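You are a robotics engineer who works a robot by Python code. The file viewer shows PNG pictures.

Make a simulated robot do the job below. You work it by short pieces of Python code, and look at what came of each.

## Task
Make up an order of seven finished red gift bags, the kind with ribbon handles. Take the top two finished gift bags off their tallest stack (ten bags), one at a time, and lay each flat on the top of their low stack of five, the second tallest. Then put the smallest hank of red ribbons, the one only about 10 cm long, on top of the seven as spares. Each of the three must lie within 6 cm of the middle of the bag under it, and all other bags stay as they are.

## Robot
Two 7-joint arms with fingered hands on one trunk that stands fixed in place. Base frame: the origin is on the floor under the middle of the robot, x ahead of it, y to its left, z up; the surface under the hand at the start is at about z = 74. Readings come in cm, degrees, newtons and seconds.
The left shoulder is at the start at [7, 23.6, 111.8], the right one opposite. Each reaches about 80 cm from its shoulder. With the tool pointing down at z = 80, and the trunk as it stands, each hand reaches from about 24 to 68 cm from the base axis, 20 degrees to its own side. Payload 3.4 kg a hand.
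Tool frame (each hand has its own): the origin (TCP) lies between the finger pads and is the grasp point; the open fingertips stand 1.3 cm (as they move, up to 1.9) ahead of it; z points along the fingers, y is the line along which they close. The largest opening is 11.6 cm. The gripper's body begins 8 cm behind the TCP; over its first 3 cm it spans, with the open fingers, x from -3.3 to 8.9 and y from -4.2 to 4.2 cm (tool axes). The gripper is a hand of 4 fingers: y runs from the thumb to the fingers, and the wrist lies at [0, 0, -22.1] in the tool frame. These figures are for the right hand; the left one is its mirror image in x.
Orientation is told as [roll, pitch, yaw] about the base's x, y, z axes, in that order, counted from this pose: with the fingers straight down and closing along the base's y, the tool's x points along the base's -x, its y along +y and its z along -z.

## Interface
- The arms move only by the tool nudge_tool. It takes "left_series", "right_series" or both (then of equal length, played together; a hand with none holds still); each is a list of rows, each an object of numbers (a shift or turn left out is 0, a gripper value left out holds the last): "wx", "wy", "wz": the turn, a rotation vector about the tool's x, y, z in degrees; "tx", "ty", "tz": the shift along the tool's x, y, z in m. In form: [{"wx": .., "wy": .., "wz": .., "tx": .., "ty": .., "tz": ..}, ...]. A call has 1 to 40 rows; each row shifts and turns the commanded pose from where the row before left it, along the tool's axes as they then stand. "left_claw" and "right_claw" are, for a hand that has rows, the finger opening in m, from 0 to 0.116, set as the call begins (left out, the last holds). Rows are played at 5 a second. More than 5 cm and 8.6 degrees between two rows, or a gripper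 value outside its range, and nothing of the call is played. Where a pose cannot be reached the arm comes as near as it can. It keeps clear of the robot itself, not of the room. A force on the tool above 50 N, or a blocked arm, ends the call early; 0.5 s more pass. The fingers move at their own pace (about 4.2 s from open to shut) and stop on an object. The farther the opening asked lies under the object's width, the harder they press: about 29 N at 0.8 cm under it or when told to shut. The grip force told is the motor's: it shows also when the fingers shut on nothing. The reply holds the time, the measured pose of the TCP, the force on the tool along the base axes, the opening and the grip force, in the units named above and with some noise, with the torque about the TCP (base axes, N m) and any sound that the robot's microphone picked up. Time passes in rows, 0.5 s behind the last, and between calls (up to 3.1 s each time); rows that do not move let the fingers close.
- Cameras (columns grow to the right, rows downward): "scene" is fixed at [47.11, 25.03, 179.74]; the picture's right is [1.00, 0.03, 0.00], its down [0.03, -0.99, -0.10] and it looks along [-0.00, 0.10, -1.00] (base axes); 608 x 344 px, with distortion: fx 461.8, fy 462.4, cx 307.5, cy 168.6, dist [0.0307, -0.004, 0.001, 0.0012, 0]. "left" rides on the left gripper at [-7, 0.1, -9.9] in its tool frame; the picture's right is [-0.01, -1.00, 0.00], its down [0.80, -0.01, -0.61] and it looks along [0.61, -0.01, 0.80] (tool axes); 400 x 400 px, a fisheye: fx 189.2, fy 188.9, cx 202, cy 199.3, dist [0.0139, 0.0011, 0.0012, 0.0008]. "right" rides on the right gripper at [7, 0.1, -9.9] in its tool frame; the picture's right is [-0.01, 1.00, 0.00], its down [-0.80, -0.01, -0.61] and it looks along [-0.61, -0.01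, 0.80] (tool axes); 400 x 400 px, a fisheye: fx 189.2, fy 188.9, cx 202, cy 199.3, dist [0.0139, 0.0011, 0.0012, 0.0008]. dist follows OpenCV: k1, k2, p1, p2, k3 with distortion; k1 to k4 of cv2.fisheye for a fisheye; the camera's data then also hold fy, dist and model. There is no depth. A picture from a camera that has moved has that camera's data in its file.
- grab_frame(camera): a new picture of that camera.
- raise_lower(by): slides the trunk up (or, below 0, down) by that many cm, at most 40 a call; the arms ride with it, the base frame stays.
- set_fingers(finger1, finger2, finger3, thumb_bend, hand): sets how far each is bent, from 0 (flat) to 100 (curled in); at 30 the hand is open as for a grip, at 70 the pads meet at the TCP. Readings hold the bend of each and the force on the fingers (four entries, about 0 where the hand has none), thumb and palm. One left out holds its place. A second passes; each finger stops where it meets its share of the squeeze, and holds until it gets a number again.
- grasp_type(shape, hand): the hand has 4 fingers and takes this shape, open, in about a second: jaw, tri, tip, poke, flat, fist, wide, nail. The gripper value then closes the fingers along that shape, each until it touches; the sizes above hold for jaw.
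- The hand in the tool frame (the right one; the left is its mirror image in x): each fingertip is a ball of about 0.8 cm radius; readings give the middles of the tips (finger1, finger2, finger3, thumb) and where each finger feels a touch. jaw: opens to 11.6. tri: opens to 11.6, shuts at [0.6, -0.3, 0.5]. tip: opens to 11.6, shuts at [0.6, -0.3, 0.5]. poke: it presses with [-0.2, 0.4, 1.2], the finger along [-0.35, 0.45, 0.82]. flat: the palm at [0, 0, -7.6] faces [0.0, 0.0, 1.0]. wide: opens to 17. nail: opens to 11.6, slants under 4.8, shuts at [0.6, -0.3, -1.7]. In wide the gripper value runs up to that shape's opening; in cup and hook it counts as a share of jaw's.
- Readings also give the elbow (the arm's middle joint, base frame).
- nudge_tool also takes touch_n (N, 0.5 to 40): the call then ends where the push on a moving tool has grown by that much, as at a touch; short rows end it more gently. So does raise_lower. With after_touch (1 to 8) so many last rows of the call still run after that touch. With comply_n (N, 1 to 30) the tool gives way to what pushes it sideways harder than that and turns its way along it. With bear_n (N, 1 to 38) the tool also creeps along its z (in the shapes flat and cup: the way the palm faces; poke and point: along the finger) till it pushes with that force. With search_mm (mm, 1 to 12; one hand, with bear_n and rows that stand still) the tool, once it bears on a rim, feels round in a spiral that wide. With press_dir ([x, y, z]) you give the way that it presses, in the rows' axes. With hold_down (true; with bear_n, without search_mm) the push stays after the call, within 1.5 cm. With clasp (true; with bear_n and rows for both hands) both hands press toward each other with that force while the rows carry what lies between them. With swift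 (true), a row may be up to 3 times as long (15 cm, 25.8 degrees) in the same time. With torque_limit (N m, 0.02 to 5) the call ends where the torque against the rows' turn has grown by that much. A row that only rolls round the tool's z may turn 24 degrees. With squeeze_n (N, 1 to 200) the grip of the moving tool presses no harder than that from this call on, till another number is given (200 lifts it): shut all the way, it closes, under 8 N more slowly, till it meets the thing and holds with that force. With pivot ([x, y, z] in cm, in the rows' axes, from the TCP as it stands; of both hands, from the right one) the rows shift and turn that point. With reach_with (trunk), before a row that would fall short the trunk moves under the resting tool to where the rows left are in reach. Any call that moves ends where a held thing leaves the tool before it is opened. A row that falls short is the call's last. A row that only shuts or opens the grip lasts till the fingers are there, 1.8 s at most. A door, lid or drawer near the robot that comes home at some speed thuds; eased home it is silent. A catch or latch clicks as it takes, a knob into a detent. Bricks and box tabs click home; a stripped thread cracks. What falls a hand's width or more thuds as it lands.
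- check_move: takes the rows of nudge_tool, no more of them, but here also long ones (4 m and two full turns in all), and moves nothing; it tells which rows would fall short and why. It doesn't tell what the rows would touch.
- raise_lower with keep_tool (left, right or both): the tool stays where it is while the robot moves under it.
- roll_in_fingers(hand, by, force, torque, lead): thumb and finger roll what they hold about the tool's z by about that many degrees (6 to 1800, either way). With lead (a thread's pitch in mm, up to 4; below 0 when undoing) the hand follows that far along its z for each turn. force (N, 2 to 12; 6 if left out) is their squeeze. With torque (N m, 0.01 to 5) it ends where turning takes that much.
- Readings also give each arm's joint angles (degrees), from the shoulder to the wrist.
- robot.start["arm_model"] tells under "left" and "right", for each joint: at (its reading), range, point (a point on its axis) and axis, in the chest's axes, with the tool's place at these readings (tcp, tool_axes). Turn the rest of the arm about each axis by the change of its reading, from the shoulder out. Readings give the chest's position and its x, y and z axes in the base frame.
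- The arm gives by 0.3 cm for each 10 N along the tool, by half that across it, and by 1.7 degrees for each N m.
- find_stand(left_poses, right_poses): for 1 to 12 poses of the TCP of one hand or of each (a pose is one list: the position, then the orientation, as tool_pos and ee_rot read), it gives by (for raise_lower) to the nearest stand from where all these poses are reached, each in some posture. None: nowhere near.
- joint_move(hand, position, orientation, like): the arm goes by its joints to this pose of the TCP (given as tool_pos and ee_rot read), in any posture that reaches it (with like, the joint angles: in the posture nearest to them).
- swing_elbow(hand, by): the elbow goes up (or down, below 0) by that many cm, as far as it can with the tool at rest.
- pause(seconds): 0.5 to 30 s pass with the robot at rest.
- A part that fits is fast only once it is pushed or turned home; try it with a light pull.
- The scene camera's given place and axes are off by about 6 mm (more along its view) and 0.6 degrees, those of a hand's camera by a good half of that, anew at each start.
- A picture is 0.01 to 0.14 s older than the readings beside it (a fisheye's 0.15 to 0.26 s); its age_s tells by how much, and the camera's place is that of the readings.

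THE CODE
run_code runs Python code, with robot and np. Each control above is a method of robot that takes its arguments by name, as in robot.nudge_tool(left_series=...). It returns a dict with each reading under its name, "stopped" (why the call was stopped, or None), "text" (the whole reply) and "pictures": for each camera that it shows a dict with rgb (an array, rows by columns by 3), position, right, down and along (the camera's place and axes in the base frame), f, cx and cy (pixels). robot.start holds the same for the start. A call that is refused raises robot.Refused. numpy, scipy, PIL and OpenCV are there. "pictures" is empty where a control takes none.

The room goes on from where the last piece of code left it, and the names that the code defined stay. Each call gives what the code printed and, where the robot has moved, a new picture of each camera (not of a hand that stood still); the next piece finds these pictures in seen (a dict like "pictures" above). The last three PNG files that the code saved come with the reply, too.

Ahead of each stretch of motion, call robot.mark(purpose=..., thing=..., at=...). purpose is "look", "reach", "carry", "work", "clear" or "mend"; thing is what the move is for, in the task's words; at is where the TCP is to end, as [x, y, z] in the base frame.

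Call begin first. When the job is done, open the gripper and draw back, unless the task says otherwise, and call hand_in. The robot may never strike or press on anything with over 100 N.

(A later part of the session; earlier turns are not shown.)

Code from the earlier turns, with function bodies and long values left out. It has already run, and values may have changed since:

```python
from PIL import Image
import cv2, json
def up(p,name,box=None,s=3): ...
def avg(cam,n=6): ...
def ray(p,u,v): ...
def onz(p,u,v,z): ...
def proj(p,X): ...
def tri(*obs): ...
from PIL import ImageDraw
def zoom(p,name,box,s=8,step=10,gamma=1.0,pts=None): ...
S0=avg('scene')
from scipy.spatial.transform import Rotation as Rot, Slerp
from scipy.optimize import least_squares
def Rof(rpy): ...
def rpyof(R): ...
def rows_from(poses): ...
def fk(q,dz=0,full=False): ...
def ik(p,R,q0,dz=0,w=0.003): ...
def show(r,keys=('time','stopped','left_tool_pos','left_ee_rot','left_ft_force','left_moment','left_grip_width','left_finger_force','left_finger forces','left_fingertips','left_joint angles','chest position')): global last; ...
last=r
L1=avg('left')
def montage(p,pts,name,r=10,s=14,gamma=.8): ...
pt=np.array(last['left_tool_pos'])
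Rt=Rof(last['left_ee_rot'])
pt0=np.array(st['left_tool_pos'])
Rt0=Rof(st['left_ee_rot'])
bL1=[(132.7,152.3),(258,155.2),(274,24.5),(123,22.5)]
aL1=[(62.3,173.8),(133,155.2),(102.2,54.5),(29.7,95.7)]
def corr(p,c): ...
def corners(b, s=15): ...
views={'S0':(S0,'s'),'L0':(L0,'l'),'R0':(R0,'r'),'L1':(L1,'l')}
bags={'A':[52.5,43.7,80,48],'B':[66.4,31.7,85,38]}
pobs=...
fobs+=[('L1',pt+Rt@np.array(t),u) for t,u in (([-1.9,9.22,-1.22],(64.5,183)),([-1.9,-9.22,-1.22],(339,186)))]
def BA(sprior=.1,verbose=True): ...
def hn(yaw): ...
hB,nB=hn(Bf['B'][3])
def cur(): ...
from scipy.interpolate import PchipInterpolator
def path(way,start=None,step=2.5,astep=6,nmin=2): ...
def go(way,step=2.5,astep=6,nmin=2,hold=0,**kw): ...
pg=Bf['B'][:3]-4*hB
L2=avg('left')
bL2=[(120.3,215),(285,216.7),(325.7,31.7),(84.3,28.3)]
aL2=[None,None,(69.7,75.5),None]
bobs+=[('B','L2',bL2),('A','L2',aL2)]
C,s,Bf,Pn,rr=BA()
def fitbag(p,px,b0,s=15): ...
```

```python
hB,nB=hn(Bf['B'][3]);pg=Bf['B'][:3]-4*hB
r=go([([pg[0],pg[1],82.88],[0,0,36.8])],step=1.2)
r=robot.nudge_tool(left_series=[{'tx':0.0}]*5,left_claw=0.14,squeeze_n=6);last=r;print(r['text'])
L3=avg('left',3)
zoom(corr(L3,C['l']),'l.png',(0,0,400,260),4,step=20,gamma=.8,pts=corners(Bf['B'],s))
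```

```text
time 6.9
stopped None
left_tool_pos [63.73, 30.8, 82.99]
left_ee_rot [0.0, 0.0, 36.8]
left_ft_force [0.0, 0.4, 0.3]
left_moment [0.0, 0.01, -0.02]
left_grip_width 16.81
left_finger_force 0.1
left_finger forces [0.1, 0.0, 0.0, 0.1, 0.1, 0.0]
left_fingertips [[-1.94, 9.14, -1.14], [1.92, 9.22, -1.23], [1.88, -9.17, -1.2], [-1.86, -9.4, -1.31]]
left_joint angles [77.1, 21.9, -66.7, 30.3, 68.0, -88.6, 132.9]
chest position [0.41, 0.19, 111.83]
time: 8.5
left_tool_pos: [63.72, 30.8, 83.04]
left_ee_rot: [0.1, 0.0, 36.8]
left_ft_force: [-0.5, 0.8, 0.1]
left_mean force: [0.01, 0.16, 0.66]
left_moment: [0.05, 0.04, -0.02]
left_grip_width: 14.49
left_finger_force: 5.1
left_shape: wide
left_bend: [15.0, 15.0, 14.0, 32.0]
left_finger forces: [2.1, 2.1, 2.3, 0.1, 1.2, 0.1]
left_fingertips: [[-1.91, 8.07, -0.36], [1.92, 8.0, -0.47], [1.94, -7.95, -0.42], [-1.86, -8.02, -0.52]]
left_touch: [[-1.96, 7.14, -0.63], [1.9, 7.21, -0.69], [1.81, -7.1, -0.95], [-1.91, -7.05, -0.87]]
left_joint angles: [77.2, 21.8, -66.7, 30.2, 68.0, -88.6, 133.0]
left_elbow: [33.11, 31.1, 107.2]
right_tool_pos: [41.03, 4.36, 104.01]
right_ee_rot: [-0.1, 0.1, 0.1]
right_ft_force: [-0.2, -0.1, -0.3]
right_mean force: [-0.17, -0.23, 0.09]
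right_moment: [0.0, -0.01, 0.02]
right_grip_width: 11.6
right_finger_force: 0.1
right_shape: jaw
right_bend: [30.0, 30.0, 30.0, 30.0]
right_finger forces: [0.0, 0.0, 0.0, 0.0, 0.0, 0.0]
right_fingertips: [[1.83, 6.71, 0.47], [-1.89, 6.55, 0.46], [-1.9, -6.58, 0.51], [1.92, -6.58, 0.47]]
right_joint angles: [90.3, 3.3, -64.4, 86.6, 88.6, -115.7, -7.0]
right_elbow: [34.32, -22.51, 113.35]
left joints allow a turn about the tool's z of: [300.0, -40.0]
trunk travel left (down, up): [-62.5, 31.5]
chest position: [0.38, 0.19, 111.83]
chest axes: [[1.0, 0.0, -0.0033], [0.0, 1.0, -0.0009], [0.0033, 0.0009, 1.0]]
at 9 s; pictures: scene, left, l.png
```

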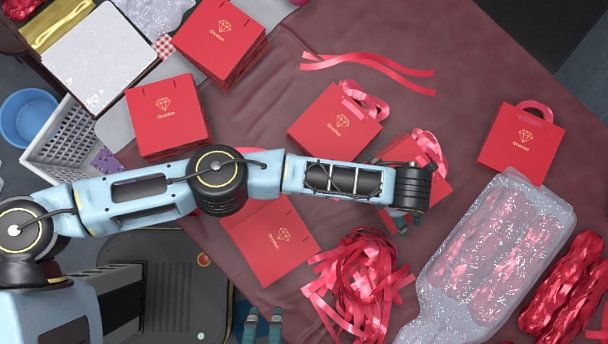

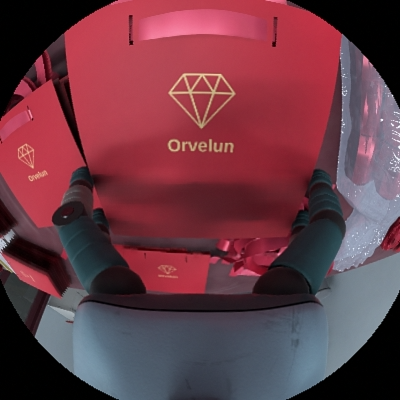

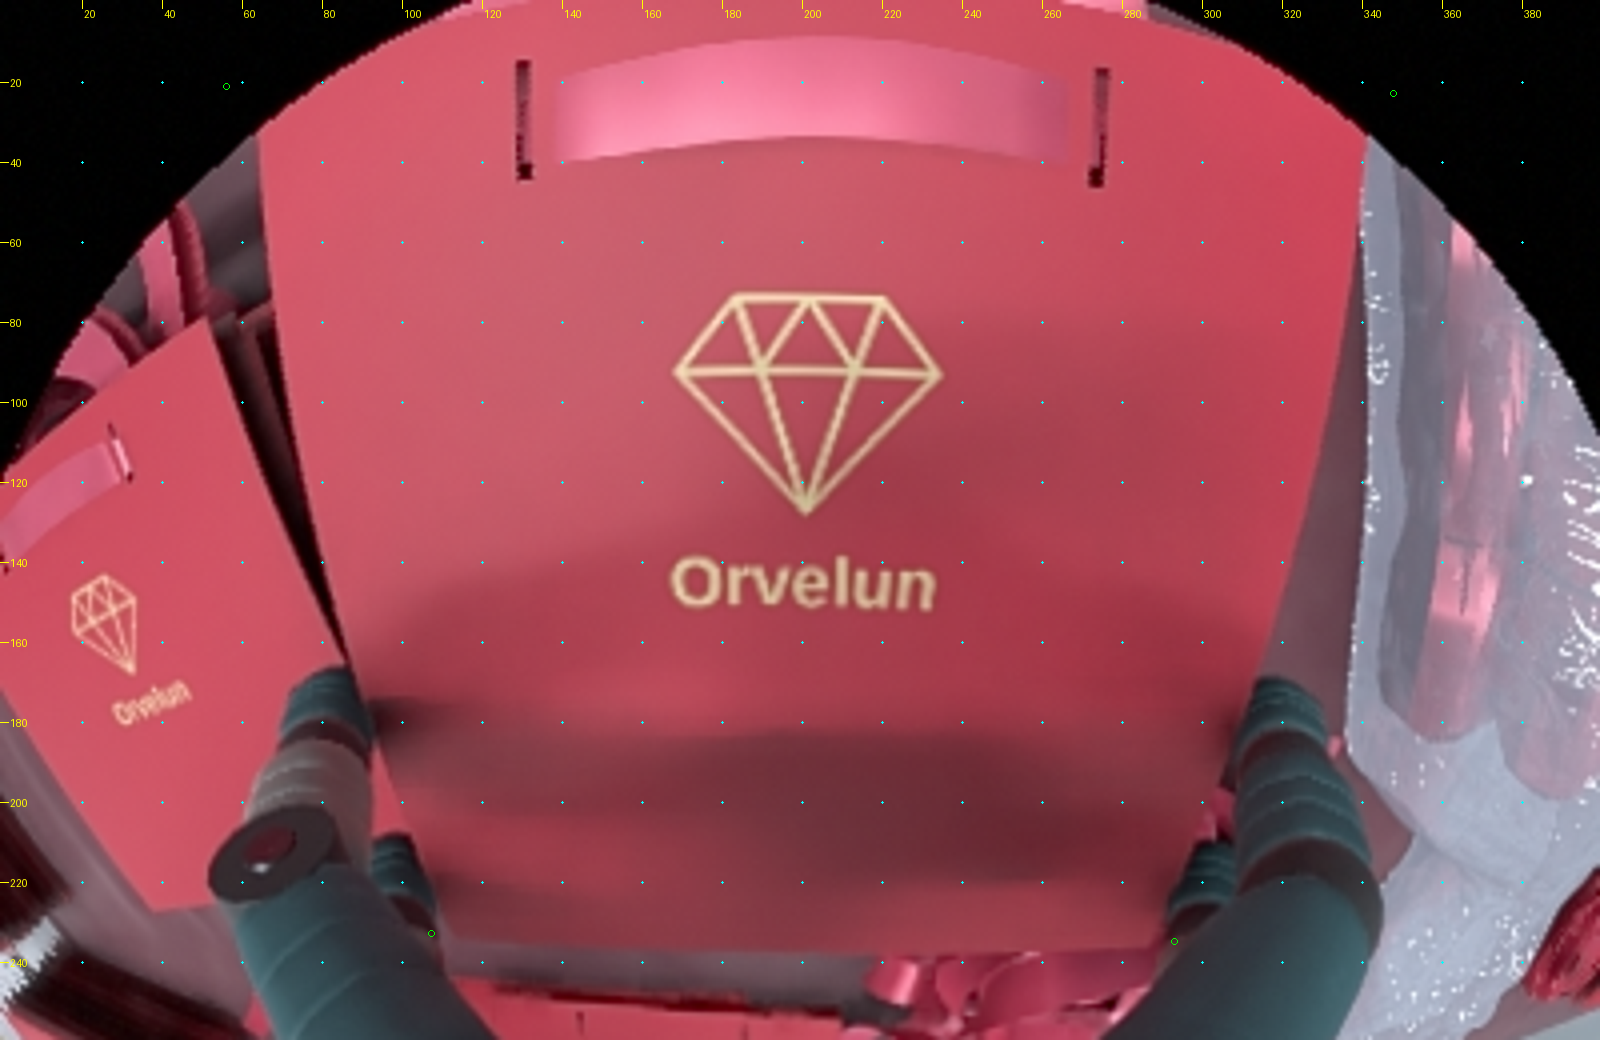

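```python
def bagxy(p,u,v,b,z=None):
    X=onz(corr(p,C['l']),u,v,b[2] if z is None else z)-b[:3];h,n=hn(b[3]);return round(float(X@h),2),round(float(X@n),2)
b=Bf['B']
print('L1',[bagxy(L1,*q,b) for q in [(161.5,37.3),(233.7,38.3),(179.7,62),(214,62.3),(196.5,79.5)]+bL1])
print('L2',[bagxy(L2,*q,b) for q in [(145.5,48.7),(266,50.7),(177.3,89.5),(233.7,90.3),(205,118)]+bL2])
print('L3',[bagxy(L3,*q,b) for q in [(130.5,42.3),(273.5,44),(168,92.3),(235,93.3),(200.8,128.3),(64.3,35),(71,100),(86,163),(339,60),(313.5,167),(200,237.7)]])
```

```text
L1 [(5.31, 3.52), (5.3, -3.52), (2.54, 1.69), (2.56, -1.7), (0.67, -0.01), (-7.58, 7.6), (-7.64, -7.52), (7.56, -7.54), (7.56, 7.53)]
L2 [(5.22, 3.45), (5.22, -3.53), (2.51, 1.63), (2.52, -1.73), (0.68, -0.04), (-7.56, 7.45), (-7.58, -7.47), (7.52, -7.48), (7.5, 7.46)]
L3 [(5.11, 3.26), (5.07, -3.35), (2.4, 1.55), (2.37, -1.64), (0.51, -0.03), (6.51, 7.02), (2.75, 7.09), (-1.24, 7.11), (5.19, -7.16), (-1.4, -7.01), (-7.64, -0.0)]
at 9 s; pictures: none, as the robot has not moved
```

```python
hA,nA=hn(Bf['A'][3]);pa=Bf['A'][:3]-4*hA+0.8*nA
robot.mark(purpose='carry',thing='first finished gift bag to the low stack of five',at=[float(pa[0]),float(pa[1]),79.7])
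r=go([([pg[0]-.1,pg[1],86.0],[0,0,36.8])],step=1.0)
print(r['text'][:700])
L4=avg('left',3);S4=avg('scene',4);R4=avg('right',4)
zoom(corr(L4,C['l']),'l.png',(0,0,400,260),4,step=20,gamma=.8)
zoom(S4,'s.png',(275,65,470,255),6)
```

```text
time 9.7
stopped stopped in row 4 (left hand): the held thing left the tool; the commanded pose is now the measured one
left_tool_pos [63.71, 31.08, 85.93]
left_ee_rot [0.0, -0.1, 36.8]
left_ft_force [-0.5, 0.5, 0.8]
left_moment [0.0, 0.0, 0.03]
left_grip_width 14.04
left_finger_force 0.0
left_finger forces [0.0, 0.0, 0.1, 0.1, 0.1, 0.1]
left_fingertips [[-1.9, 7.7, -0.23], [1.77, 7.75, -0.22], [1.95, -7.71, -0.15], [-1.85, -7.76, -0.27]]
left_joint angles [79.0, 24.1, -65.7, 34.6, 67.9, -92.4, 134.6]
chest position [0.4, 0.19, 111.83]
time: 9.7
left_tool_pos: [63.71, 31.08, 85.93]
left_ee_rot: [0.0, -0.1, 36.8]
left_ft_force: [-0.5, 0.5, 0.8]
left_moment: [0.0, 0.0, 0.03]
left_grip_width: 14.04
left_finger_force: 0.0
left_shape: wide
left_bend: [19.0, 18.0, 18.0, 31.0]
left_finger forces: [0.0, 0.0, 0.1, 0.1, 0.1, 0.1]
left_fingertips: [[-1.9, 7.7, -0.23], [1.77, 7.75, -0.22], [1.95, -7.71, -0.15], [-1.85, -7.76, -0.27]]
left_joint angles: [79.0, 24.1, -65.7, 34.6, 67.9, -92.4, 134.6]
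left_elbow: [32.82, 32.31, 107.86]
right_tool_pos: [41.03, 4.36, 104.01]
right_ee_rot: [-0.1, 0.1, 0.2]
right_ft_force: [0.5, -0.5, 0.4]
right_moment: [-0.03, 0.02, 0.02]
right_grip_width: 11.6
right_finger_force: 0.0
right_shape: jaw
right_
at 10 s; pictures: scene, left, l.png, s.png
```

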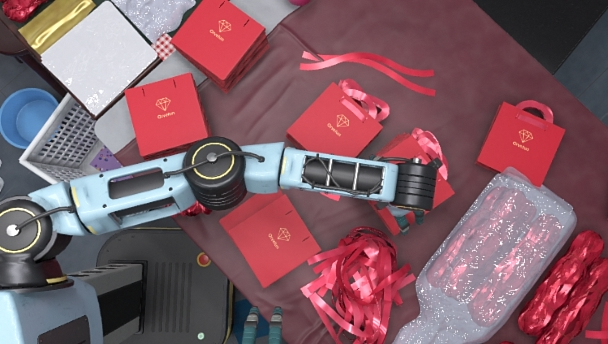

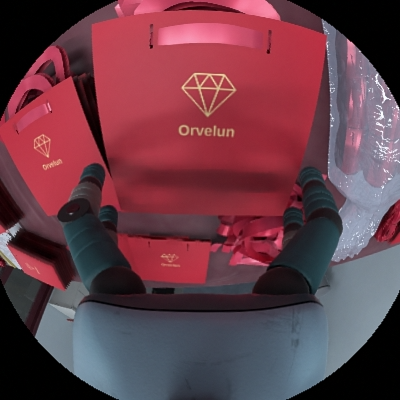

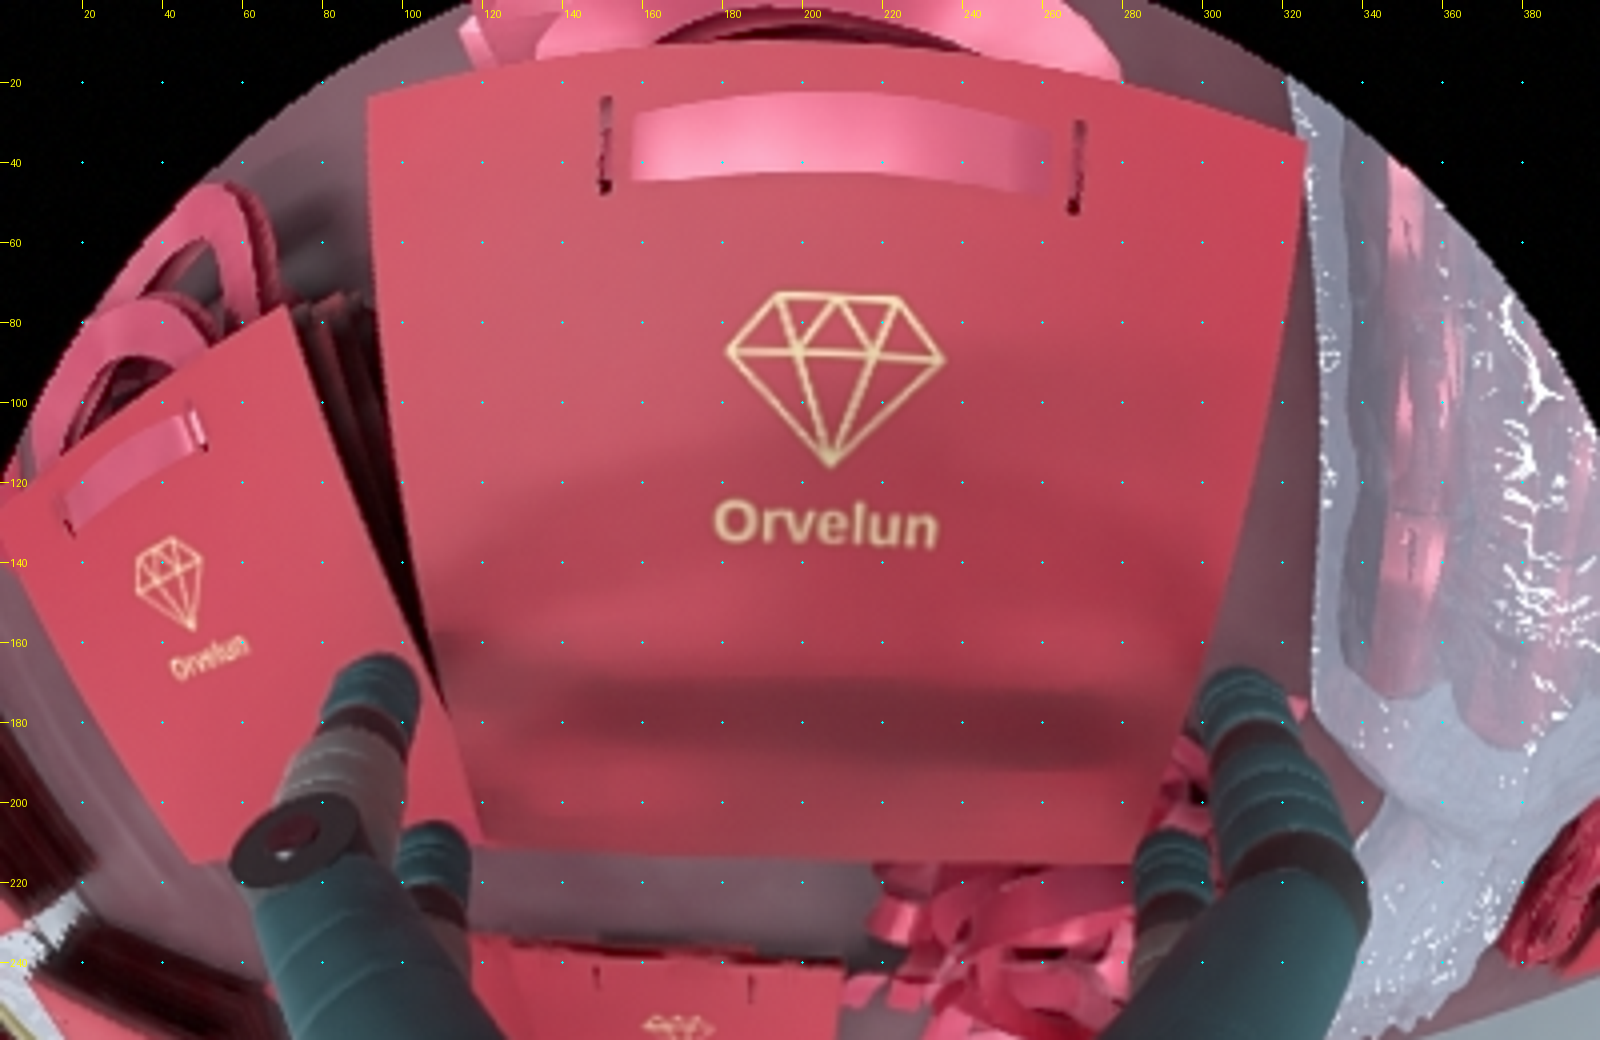

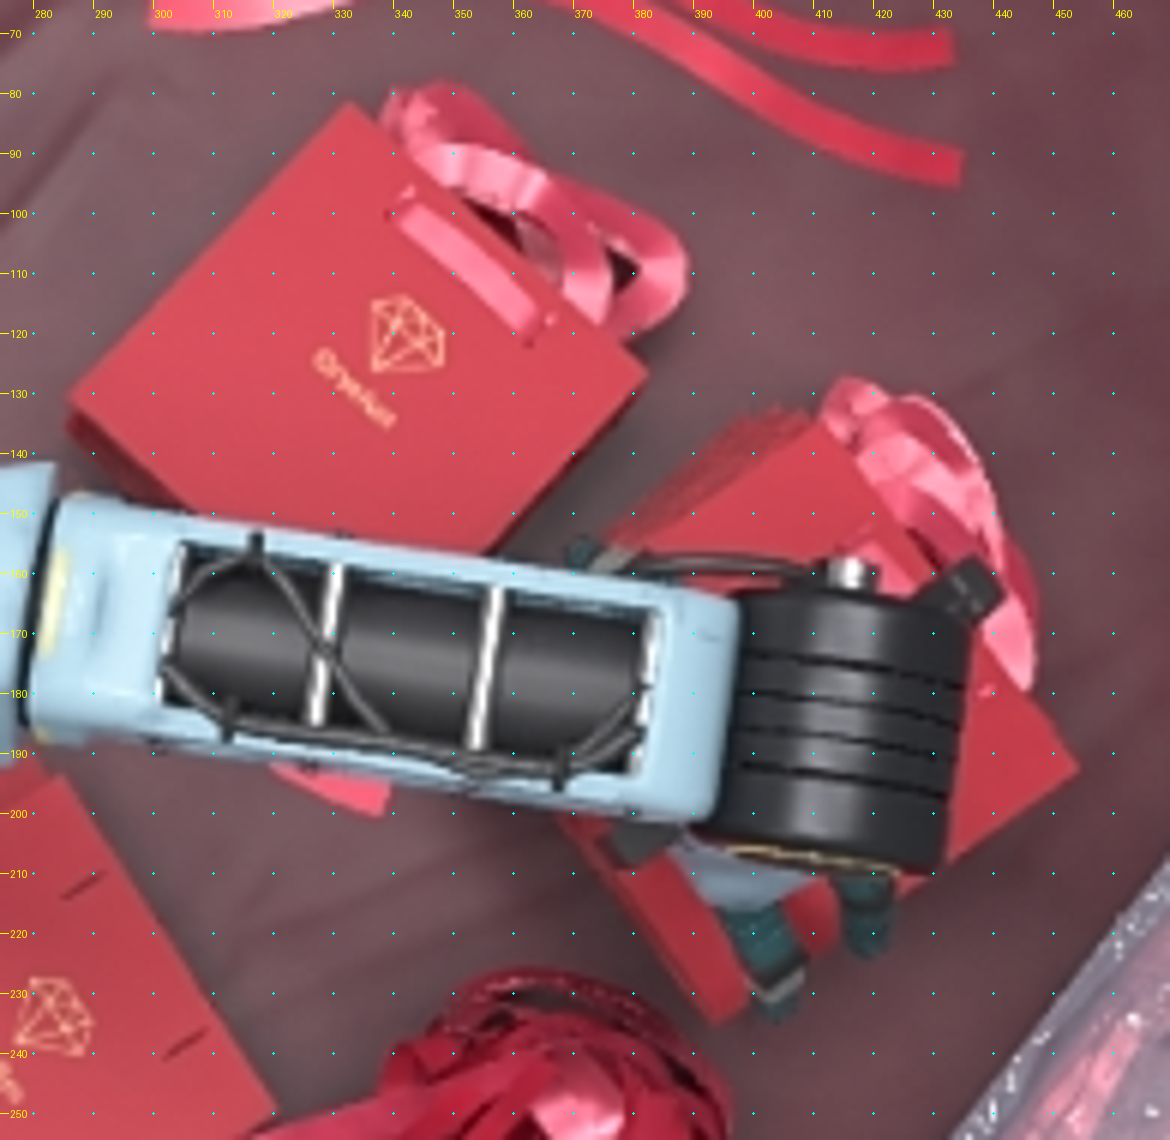

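```python
print('L4',[bagxy(L4,*q,b) for q in [(150.7,46),(267.7,51),(181,87),(235.7,89.5),(207,116.3),(121,211.5),(282.5,215.5),(326.3,35),(91,23.7)]])
zoom(R4,'r.png',(230,150,400,320),7,gamma=.7)
camT=dict(L3);camT.update(position=np.array([-7,.1,-9.9]),right=np.array([-.0102,-1,0.]),down=np.array([.7945,-.007,-.6073]),along=np.array([.6073,-.0077,.7945]));camT=corr(camT,C['l'])
def onx(u,v,x):
    o,d=ray(camT,u,v);return (o+d*(x-o[0])/d[0]).round(2)
def rect(p,x,name,s=50):
    ys=np.arange(-11,11,1/s);zs=np.arange(-9,2,1/s);Y,Z=np.meshgrid(-ys,zs)
    X=np.stack([np.full_like(Y,x),Y,Z],-1)-camT['position'];a,b_,c=X@camT['right'],X@camT['down'],X@camT['along']
    r_=np.hypot(a,b_);t=np.arctan2(r_,c);k=camT['dist'];td=t*(1+k[0]*t**2+k[1]*t**4+k[2]*t**6+k[3]*t**8)
    im=cv2.remap((255*(p['rgb']/255)**.6).astype(np.float32),(202+189.2*td*a/r_).astype(np.float32),(199.3+188.9*td*b_/r_).astype(np.float32),cv2.INTER_CUBIC)
    im=Image.fromarray(np.clip(im,0,255).astype(np.uint8));d=ImageDraw.Draw(im)
    for y in range(-10,11):
        d.text(((11-y)*s,0),str(y),fill='yellow')
        for z in range(-8,2):d.ellipse([(11-y)*s-1,(z+9)*s-1,(11-y)*s+1,(z+9)*s+1],fill='cyan');d.text((0,(z+9)*s-5),str(z),fill='yellow')
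    return im
o=Image.new('RGB',(1100,1650))
for i,p in enumerate((L2,L3,L4)):o.paste(rect(p,-1.9,''),(0,550*i))
o.save('m.png')
o=Image.new('RGB',(1600,1600))
for i,p in enumerate((L3,L4)):
    for j,bx in enumerate(((50,155,130,235),(270,155,350,235))):
        zoom(p,'t.jpg',bx,10,gamma=.6);o.paste(Image.open('t.jpg'),(800*j,800*i))
o.save('l.png')
```

```text
L4 [(5.46, 3.16), (5.31, -3.93), (2.64, 1.35), (2.54, -2.06), (0.68, -0.29), (-7.6, 7.49), (-7.92, -7.61), (7.49, -8.03), (7.9, 7.17)]
at 10 s; pictures: r.png, m.png, l.png
```

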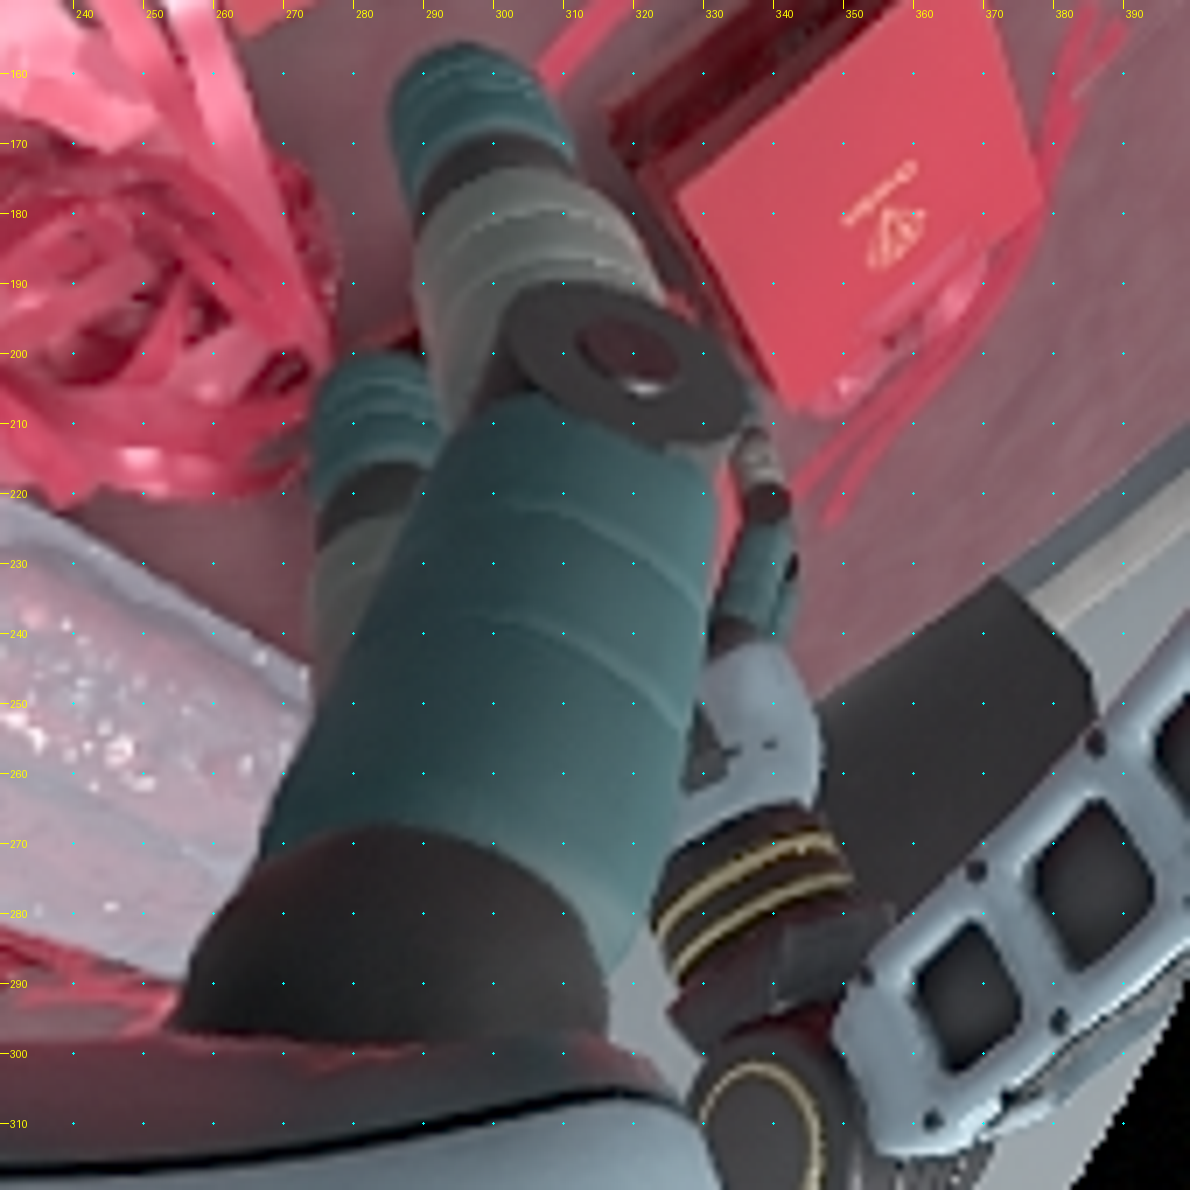

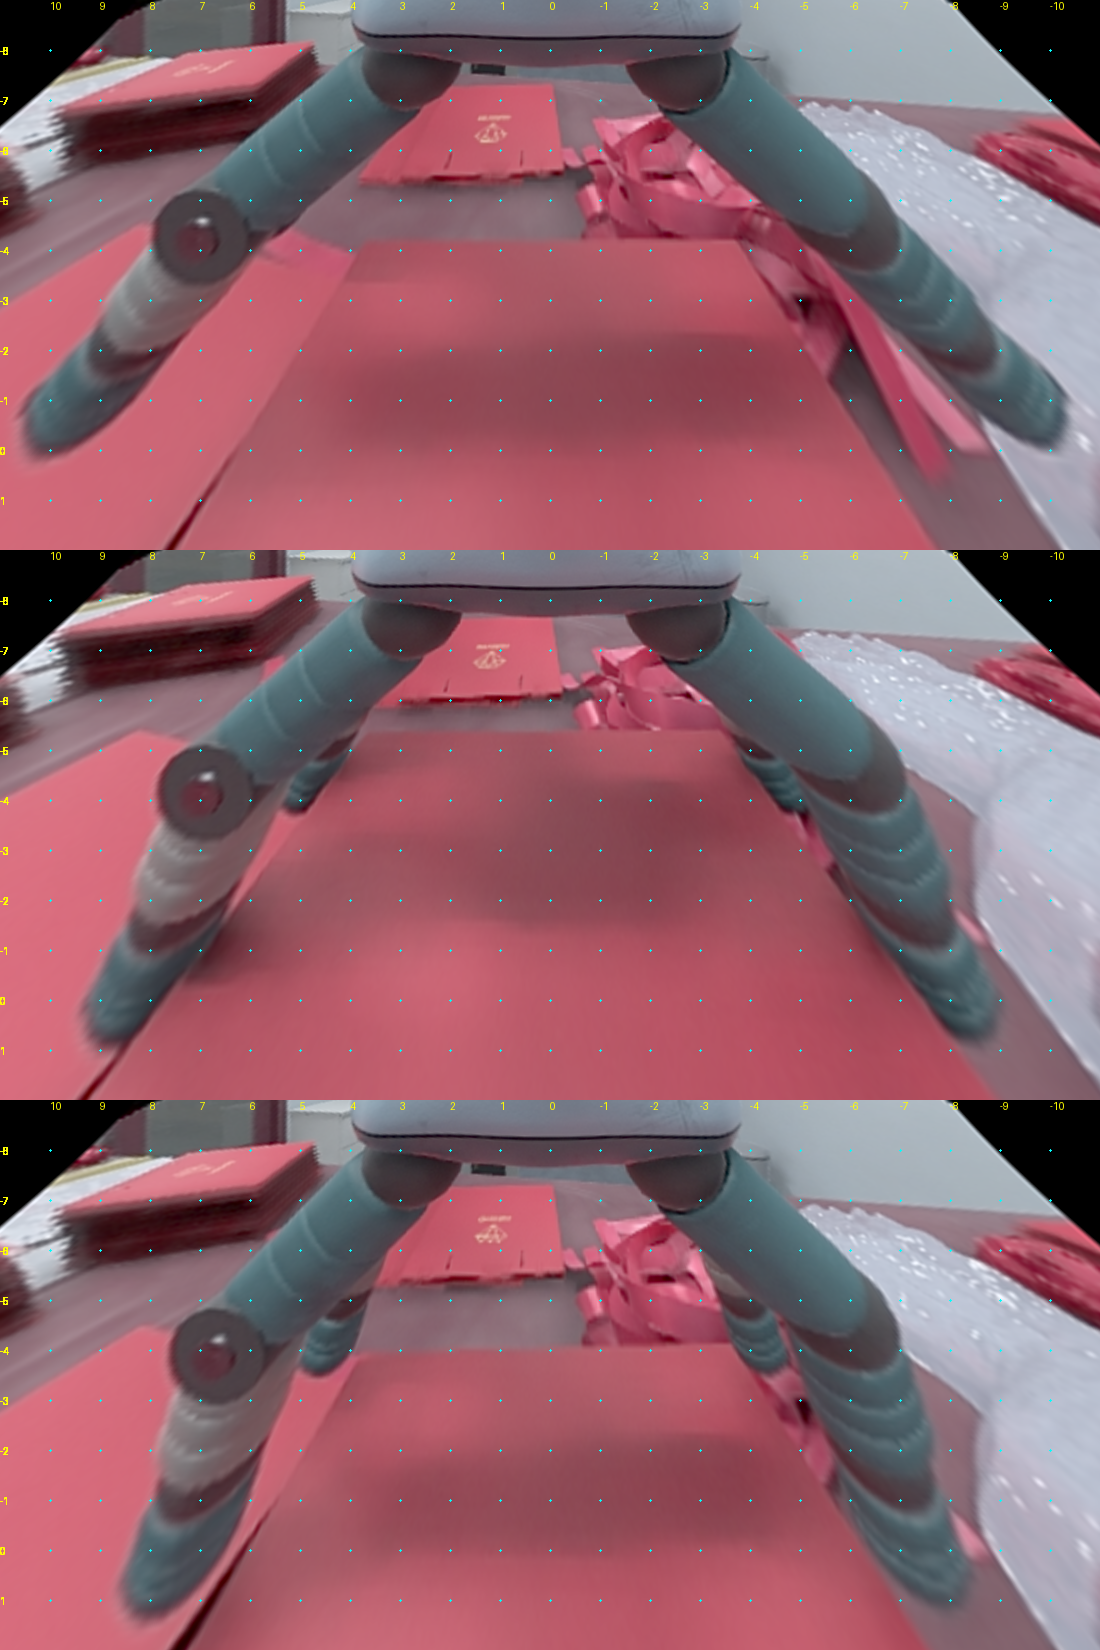

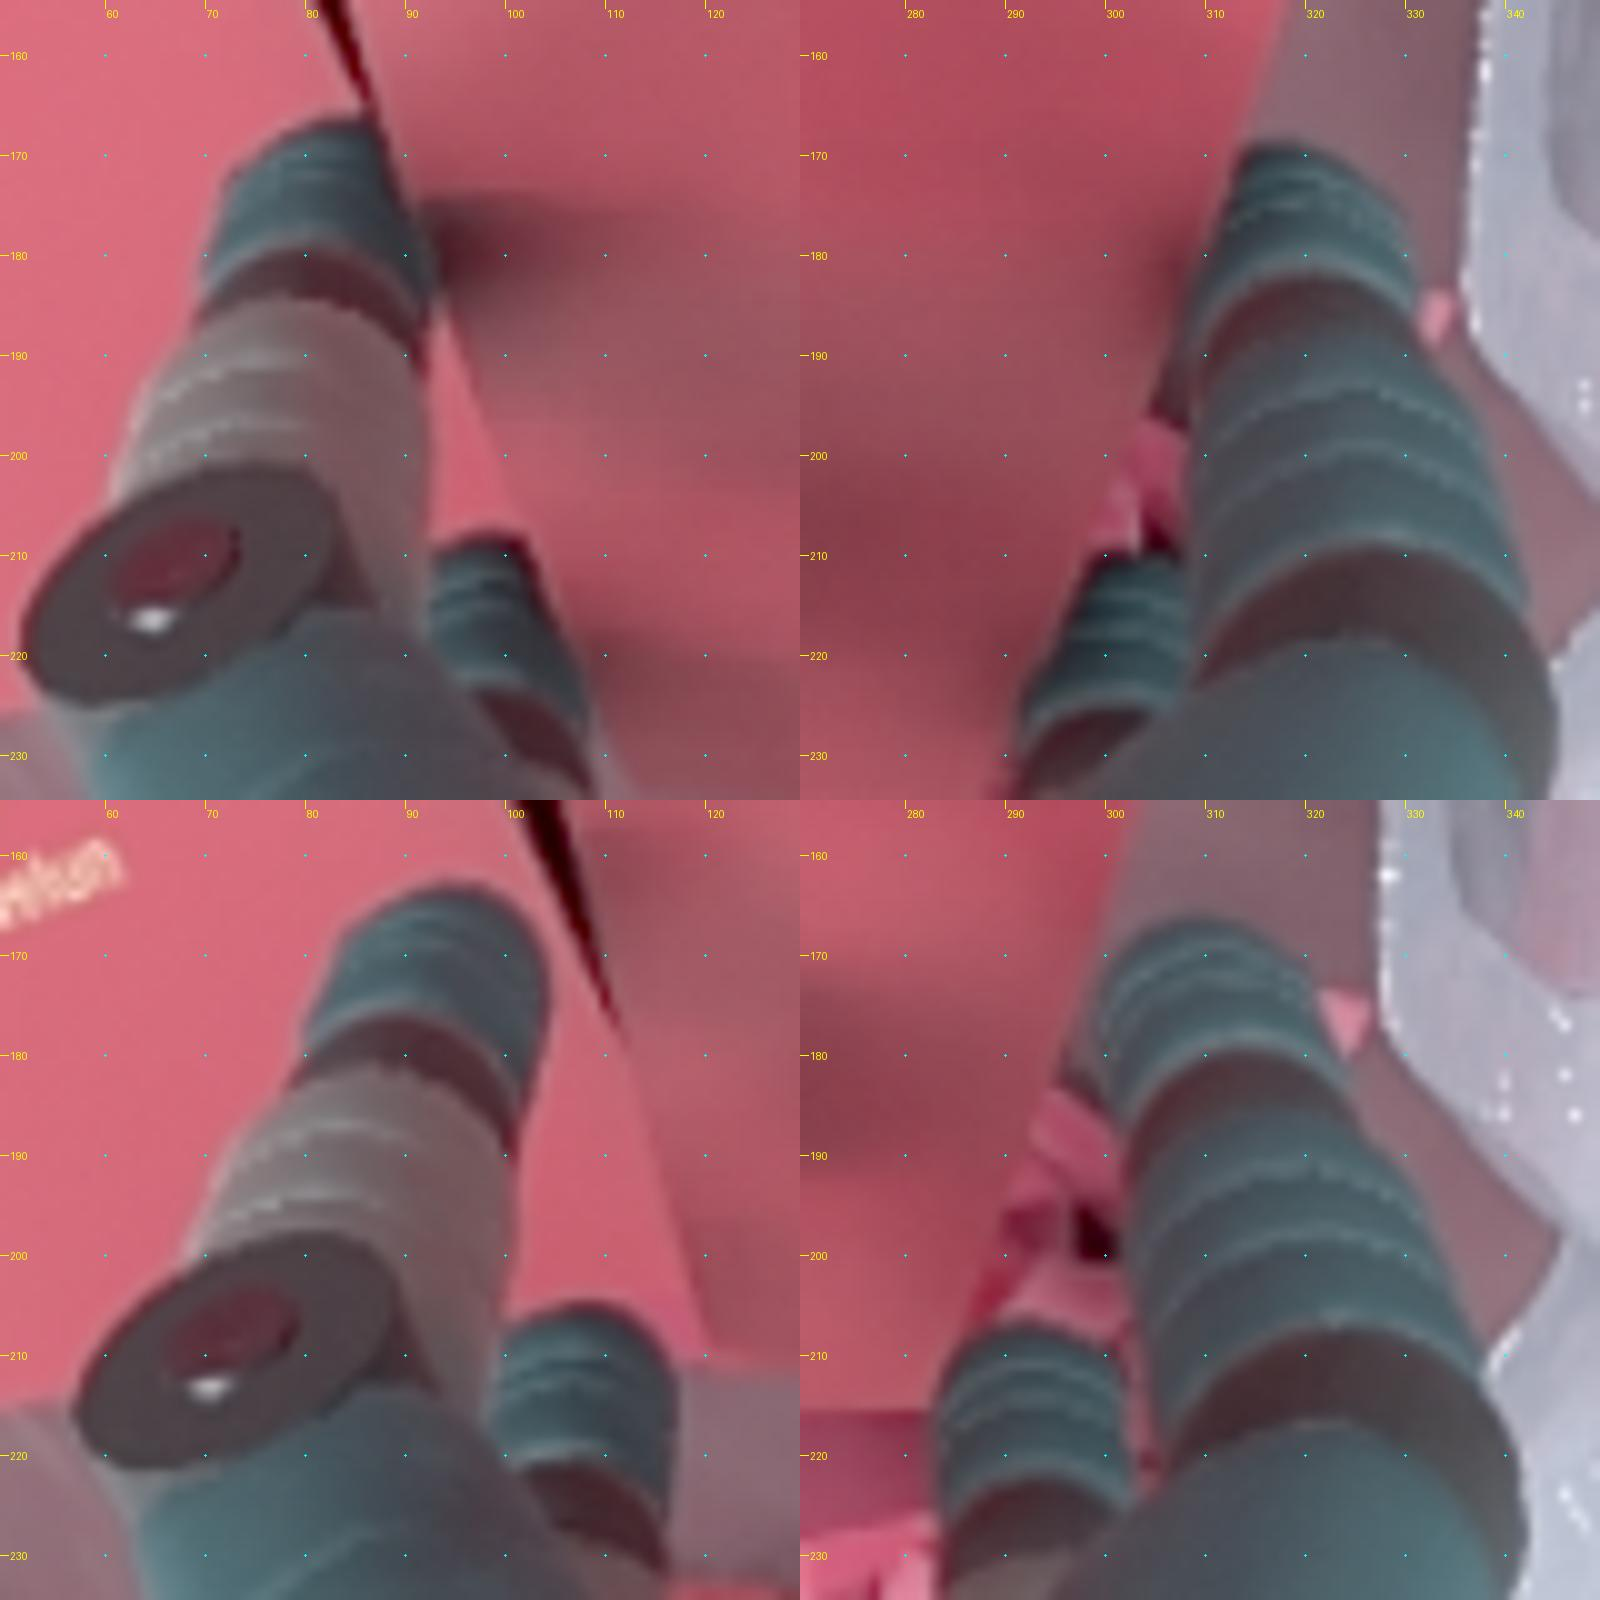

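```python
L5=avg('left',6);S5=avg('scene',6)
bL5=[(121,211.5),(282.5,215.5),(326.3,35),(91,23.7)]
montage(L5,bL5+[(70.7,75)],'m.png')
print(L4['position'],L5['position'],L2['position'])
print(fitbag(corr(L5,C['l']),bL5,Bf['B'],s))
print([proj(corr(L5,C['l']),X).round(1) for X in corners(Bf['A'],s)],[proj(corr(L2,C['l']),X).round(1) for X in corners(Bf['A'],s)])
o=Image.new('RGB',(1600,800))
for i,p in enumerate((S0,S5)):
    zoom(p,'t.jpg',(365,115,465,215),8,gamma=1.3);o.paste(Image.open('t.jpg'),(800*i,0))
o.save('s.png')
zoom(L5,'l.png',(40,30,130,140),10,gamma=.45)
```

```text
[69.3  35.11 95.79] [69.3  35.11 95.79] [69.24 35.21 95.23]
(array([67.13, 33.13, 83.77, 35.35,  0.34,  0.34]), array([-1.4, -0.7,  1.5, -0.8,  0.2,  0.8, -0.2,  0.7]), array([[56.63, 34.91, 83.86],
       [65.34, 22.63, 83.77],
       [77.63, 31.34, 83.68],
       [68.92, 43.63, 83.77]]))
[array([ 47. , 214.7]), array([123.3, 201.8]), array([72. , 75.3]), array([ -1.8, 128.1])] [array([ 45.5, 216.9]), array([122.5, 204.5]), array([69.4, 75.2]), array([ -4.5, 129.2])]
at 10 s; pictures: m.png, s.png, l.png
```

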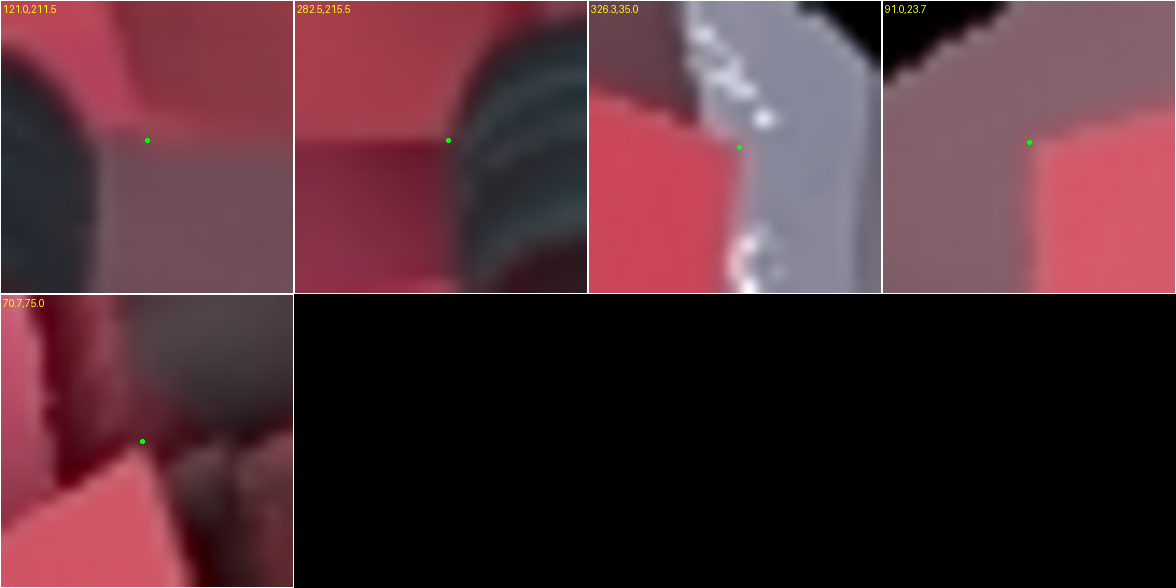

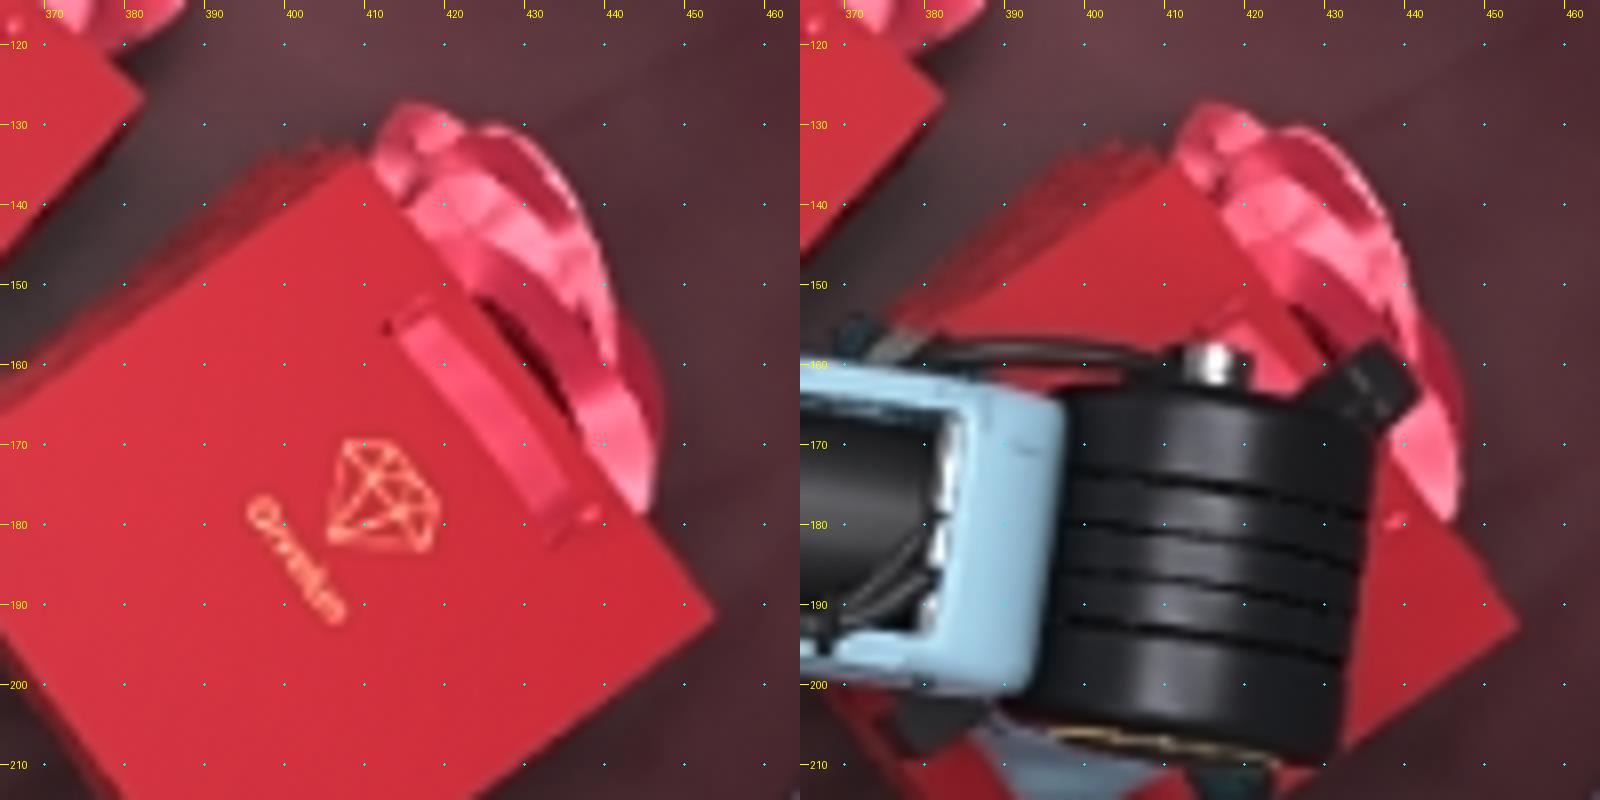

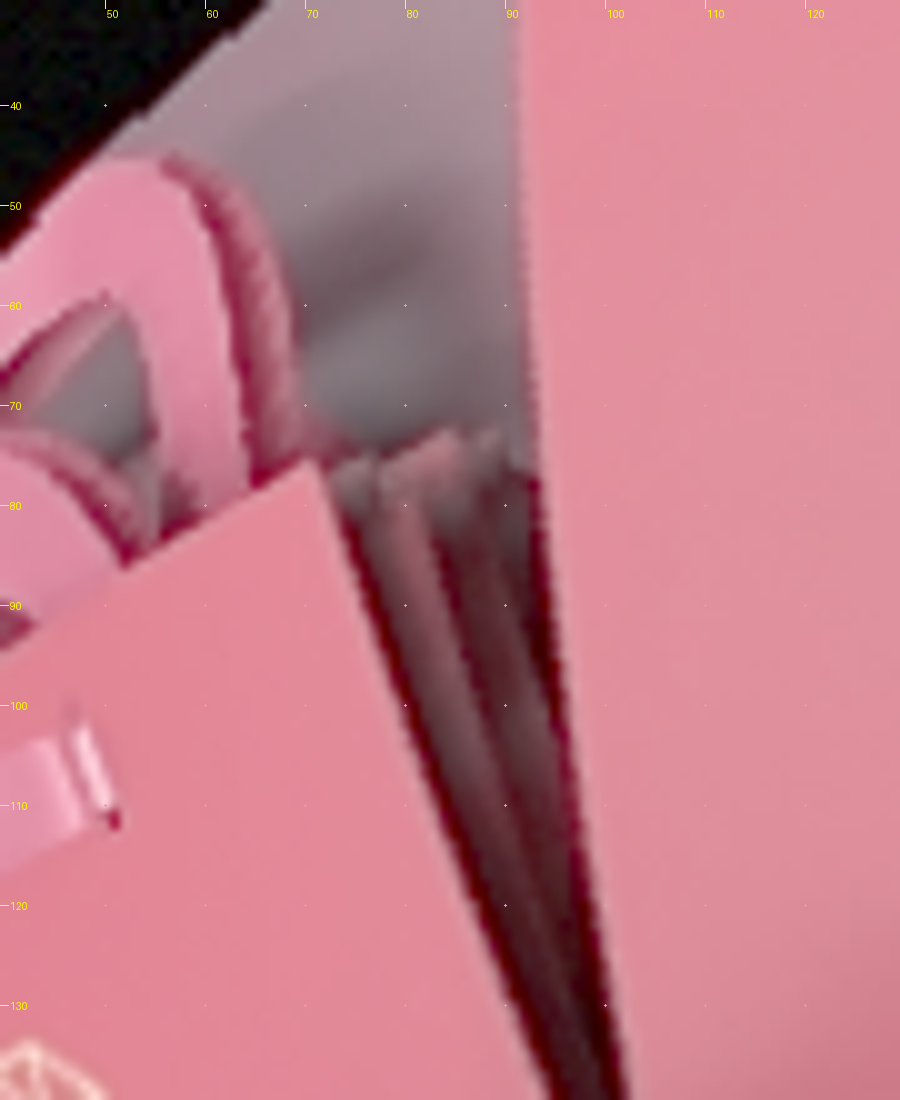

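```python
r=robot.pause(seconds=1.0);show(r);print(r['left_mean force'])
L6=avg('left',6)
def track(pa_,pb_,pts,win=15):
    a=np.clip(pa_['rgb'][...,1]*.6+pa_['rgb'][...,0]*.4,0,255).astype(np.uint8);b_=np.clip(pb_['rgb'][...,1]*.6+pb_['rgb'][...,0]*.4,0,255).astype(np.uint8)
    q,_,_=cv2.calcOpticalFlowPyrLK(a,b_,np.float32(pts).reshape(-1,1,2),None,winSize=(win,win),maxLevel=1)
    return q.reshape(-1,2)
pts=[(150.7,46),(267.7,51),(181,87),(235.7,89.5),(207,116.3),(91,23.7),(70.7,75)]
print((track(L4,L5,pts)-pts).round(2).tolist())
print((track(L5,L6,pts)-pts).round(2).tolist())
print(L6['position'])
```

```text
time 10.7
stopped None
left_tool_pos [63.7, 31.08, 85.95]
left_ee_rot [0.0, 0.0, 36.8]
left_ft_force [0.5, -0.2, 0.2]
left_moment [-0.01, -0.02, 0.01]
left_grip_width 14.02
left_finger_force 0.0
left_finger forces [0.0, 0.1, 0.0, 0.0, 0.1, 0.0]
left_fingertips [[-1.93, 7.83, -0.33], [1.9, 7.83, -0.3], [1.88, -7.85, -0.23], [-1.85, -7.76, -0.27]]
left_joint angles [79.0, 24.1, -65.7, 34.6, 67.9, -92.5, 134.6]
chest position [0.4, 0.2, 111.83]
[-0.3, 0.33, 0.35]
[[0.0, 0.01], [0.0, -0.0], [0.0, 0.01], [-0.0, -0.01], [-0.0, -0.0], [-0.01, 0.03], [0.0, 0.01]]
[[0.59, 0.03], [-0.68, 0.07], [0.24, -0.88], [-0.43, -1.02], [-0.1, -1.53], [1.25, -0.08], [1.31, -0.64]]
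[69.3  35.11 95.8 ]
at 11 s; pictures: scene
```

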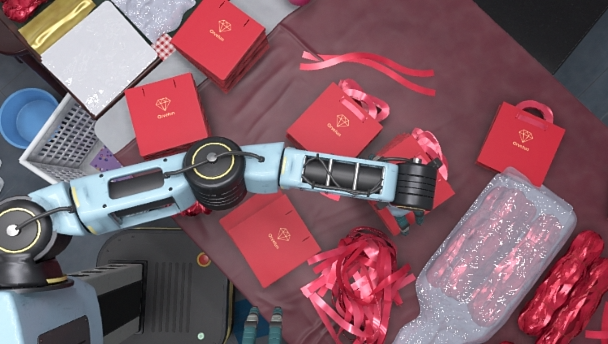

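```python
f5=[(150.7,46),(267.7,51),(181,87),(235.7,89.5),(207,116.3)]
f6=track(L5,L6,f5)
bL6=[(121.3,209.7),(282,213.8),(325.2,34.7),(92.2,23.6)]
montage(L6,bL6+[(200,212.7)],'m.png')
print([bagxy(L6,*q,b) for q in list(f6)+bL6])
print(fitbag(corr(L6,C['l']),bL6,Bf['B'],s))
print(fitbag(corr(L6,C['l']),bL6,Bf['B'],15))
```

```text
[(5.44, 3.12), (5.29, -3.89), (2.68, 1.34), (2.6, -2.02), (0.77, -0.28), (-7.41, 7.41), (-7.73, -7.5), (7.47, -7.94), (7.87, 7.08)]
(array([67.15, 33.15, 83.62, 35.33,  0.27,  0.25]), array([-1.3, -0.6,  1.4, -0.6,  0.1,  0.7, -0.2,  0.6]), array([[56.65, 34.94, 83.69],
       [65.36, 22.65, 83.61],
       [77.65, 31.36, 83.55],
       [68.94, 43.66, 83.62]]))
(array([67.16, 33.16, 83.67, 35.33,  0.27,  0.25]), array([-1.3, -0.6,  1.4, -0.6,  0.1,  0.7, -0.2,  0.6]), array([[56.7 , 34.95, 83.74],
       [65.38, 22.71, 83.67],
       [77.61, 31.38, 83.6 ],
       [68.94, 43.62, 83.67]]))
at 11 s; pictures: m.png
```

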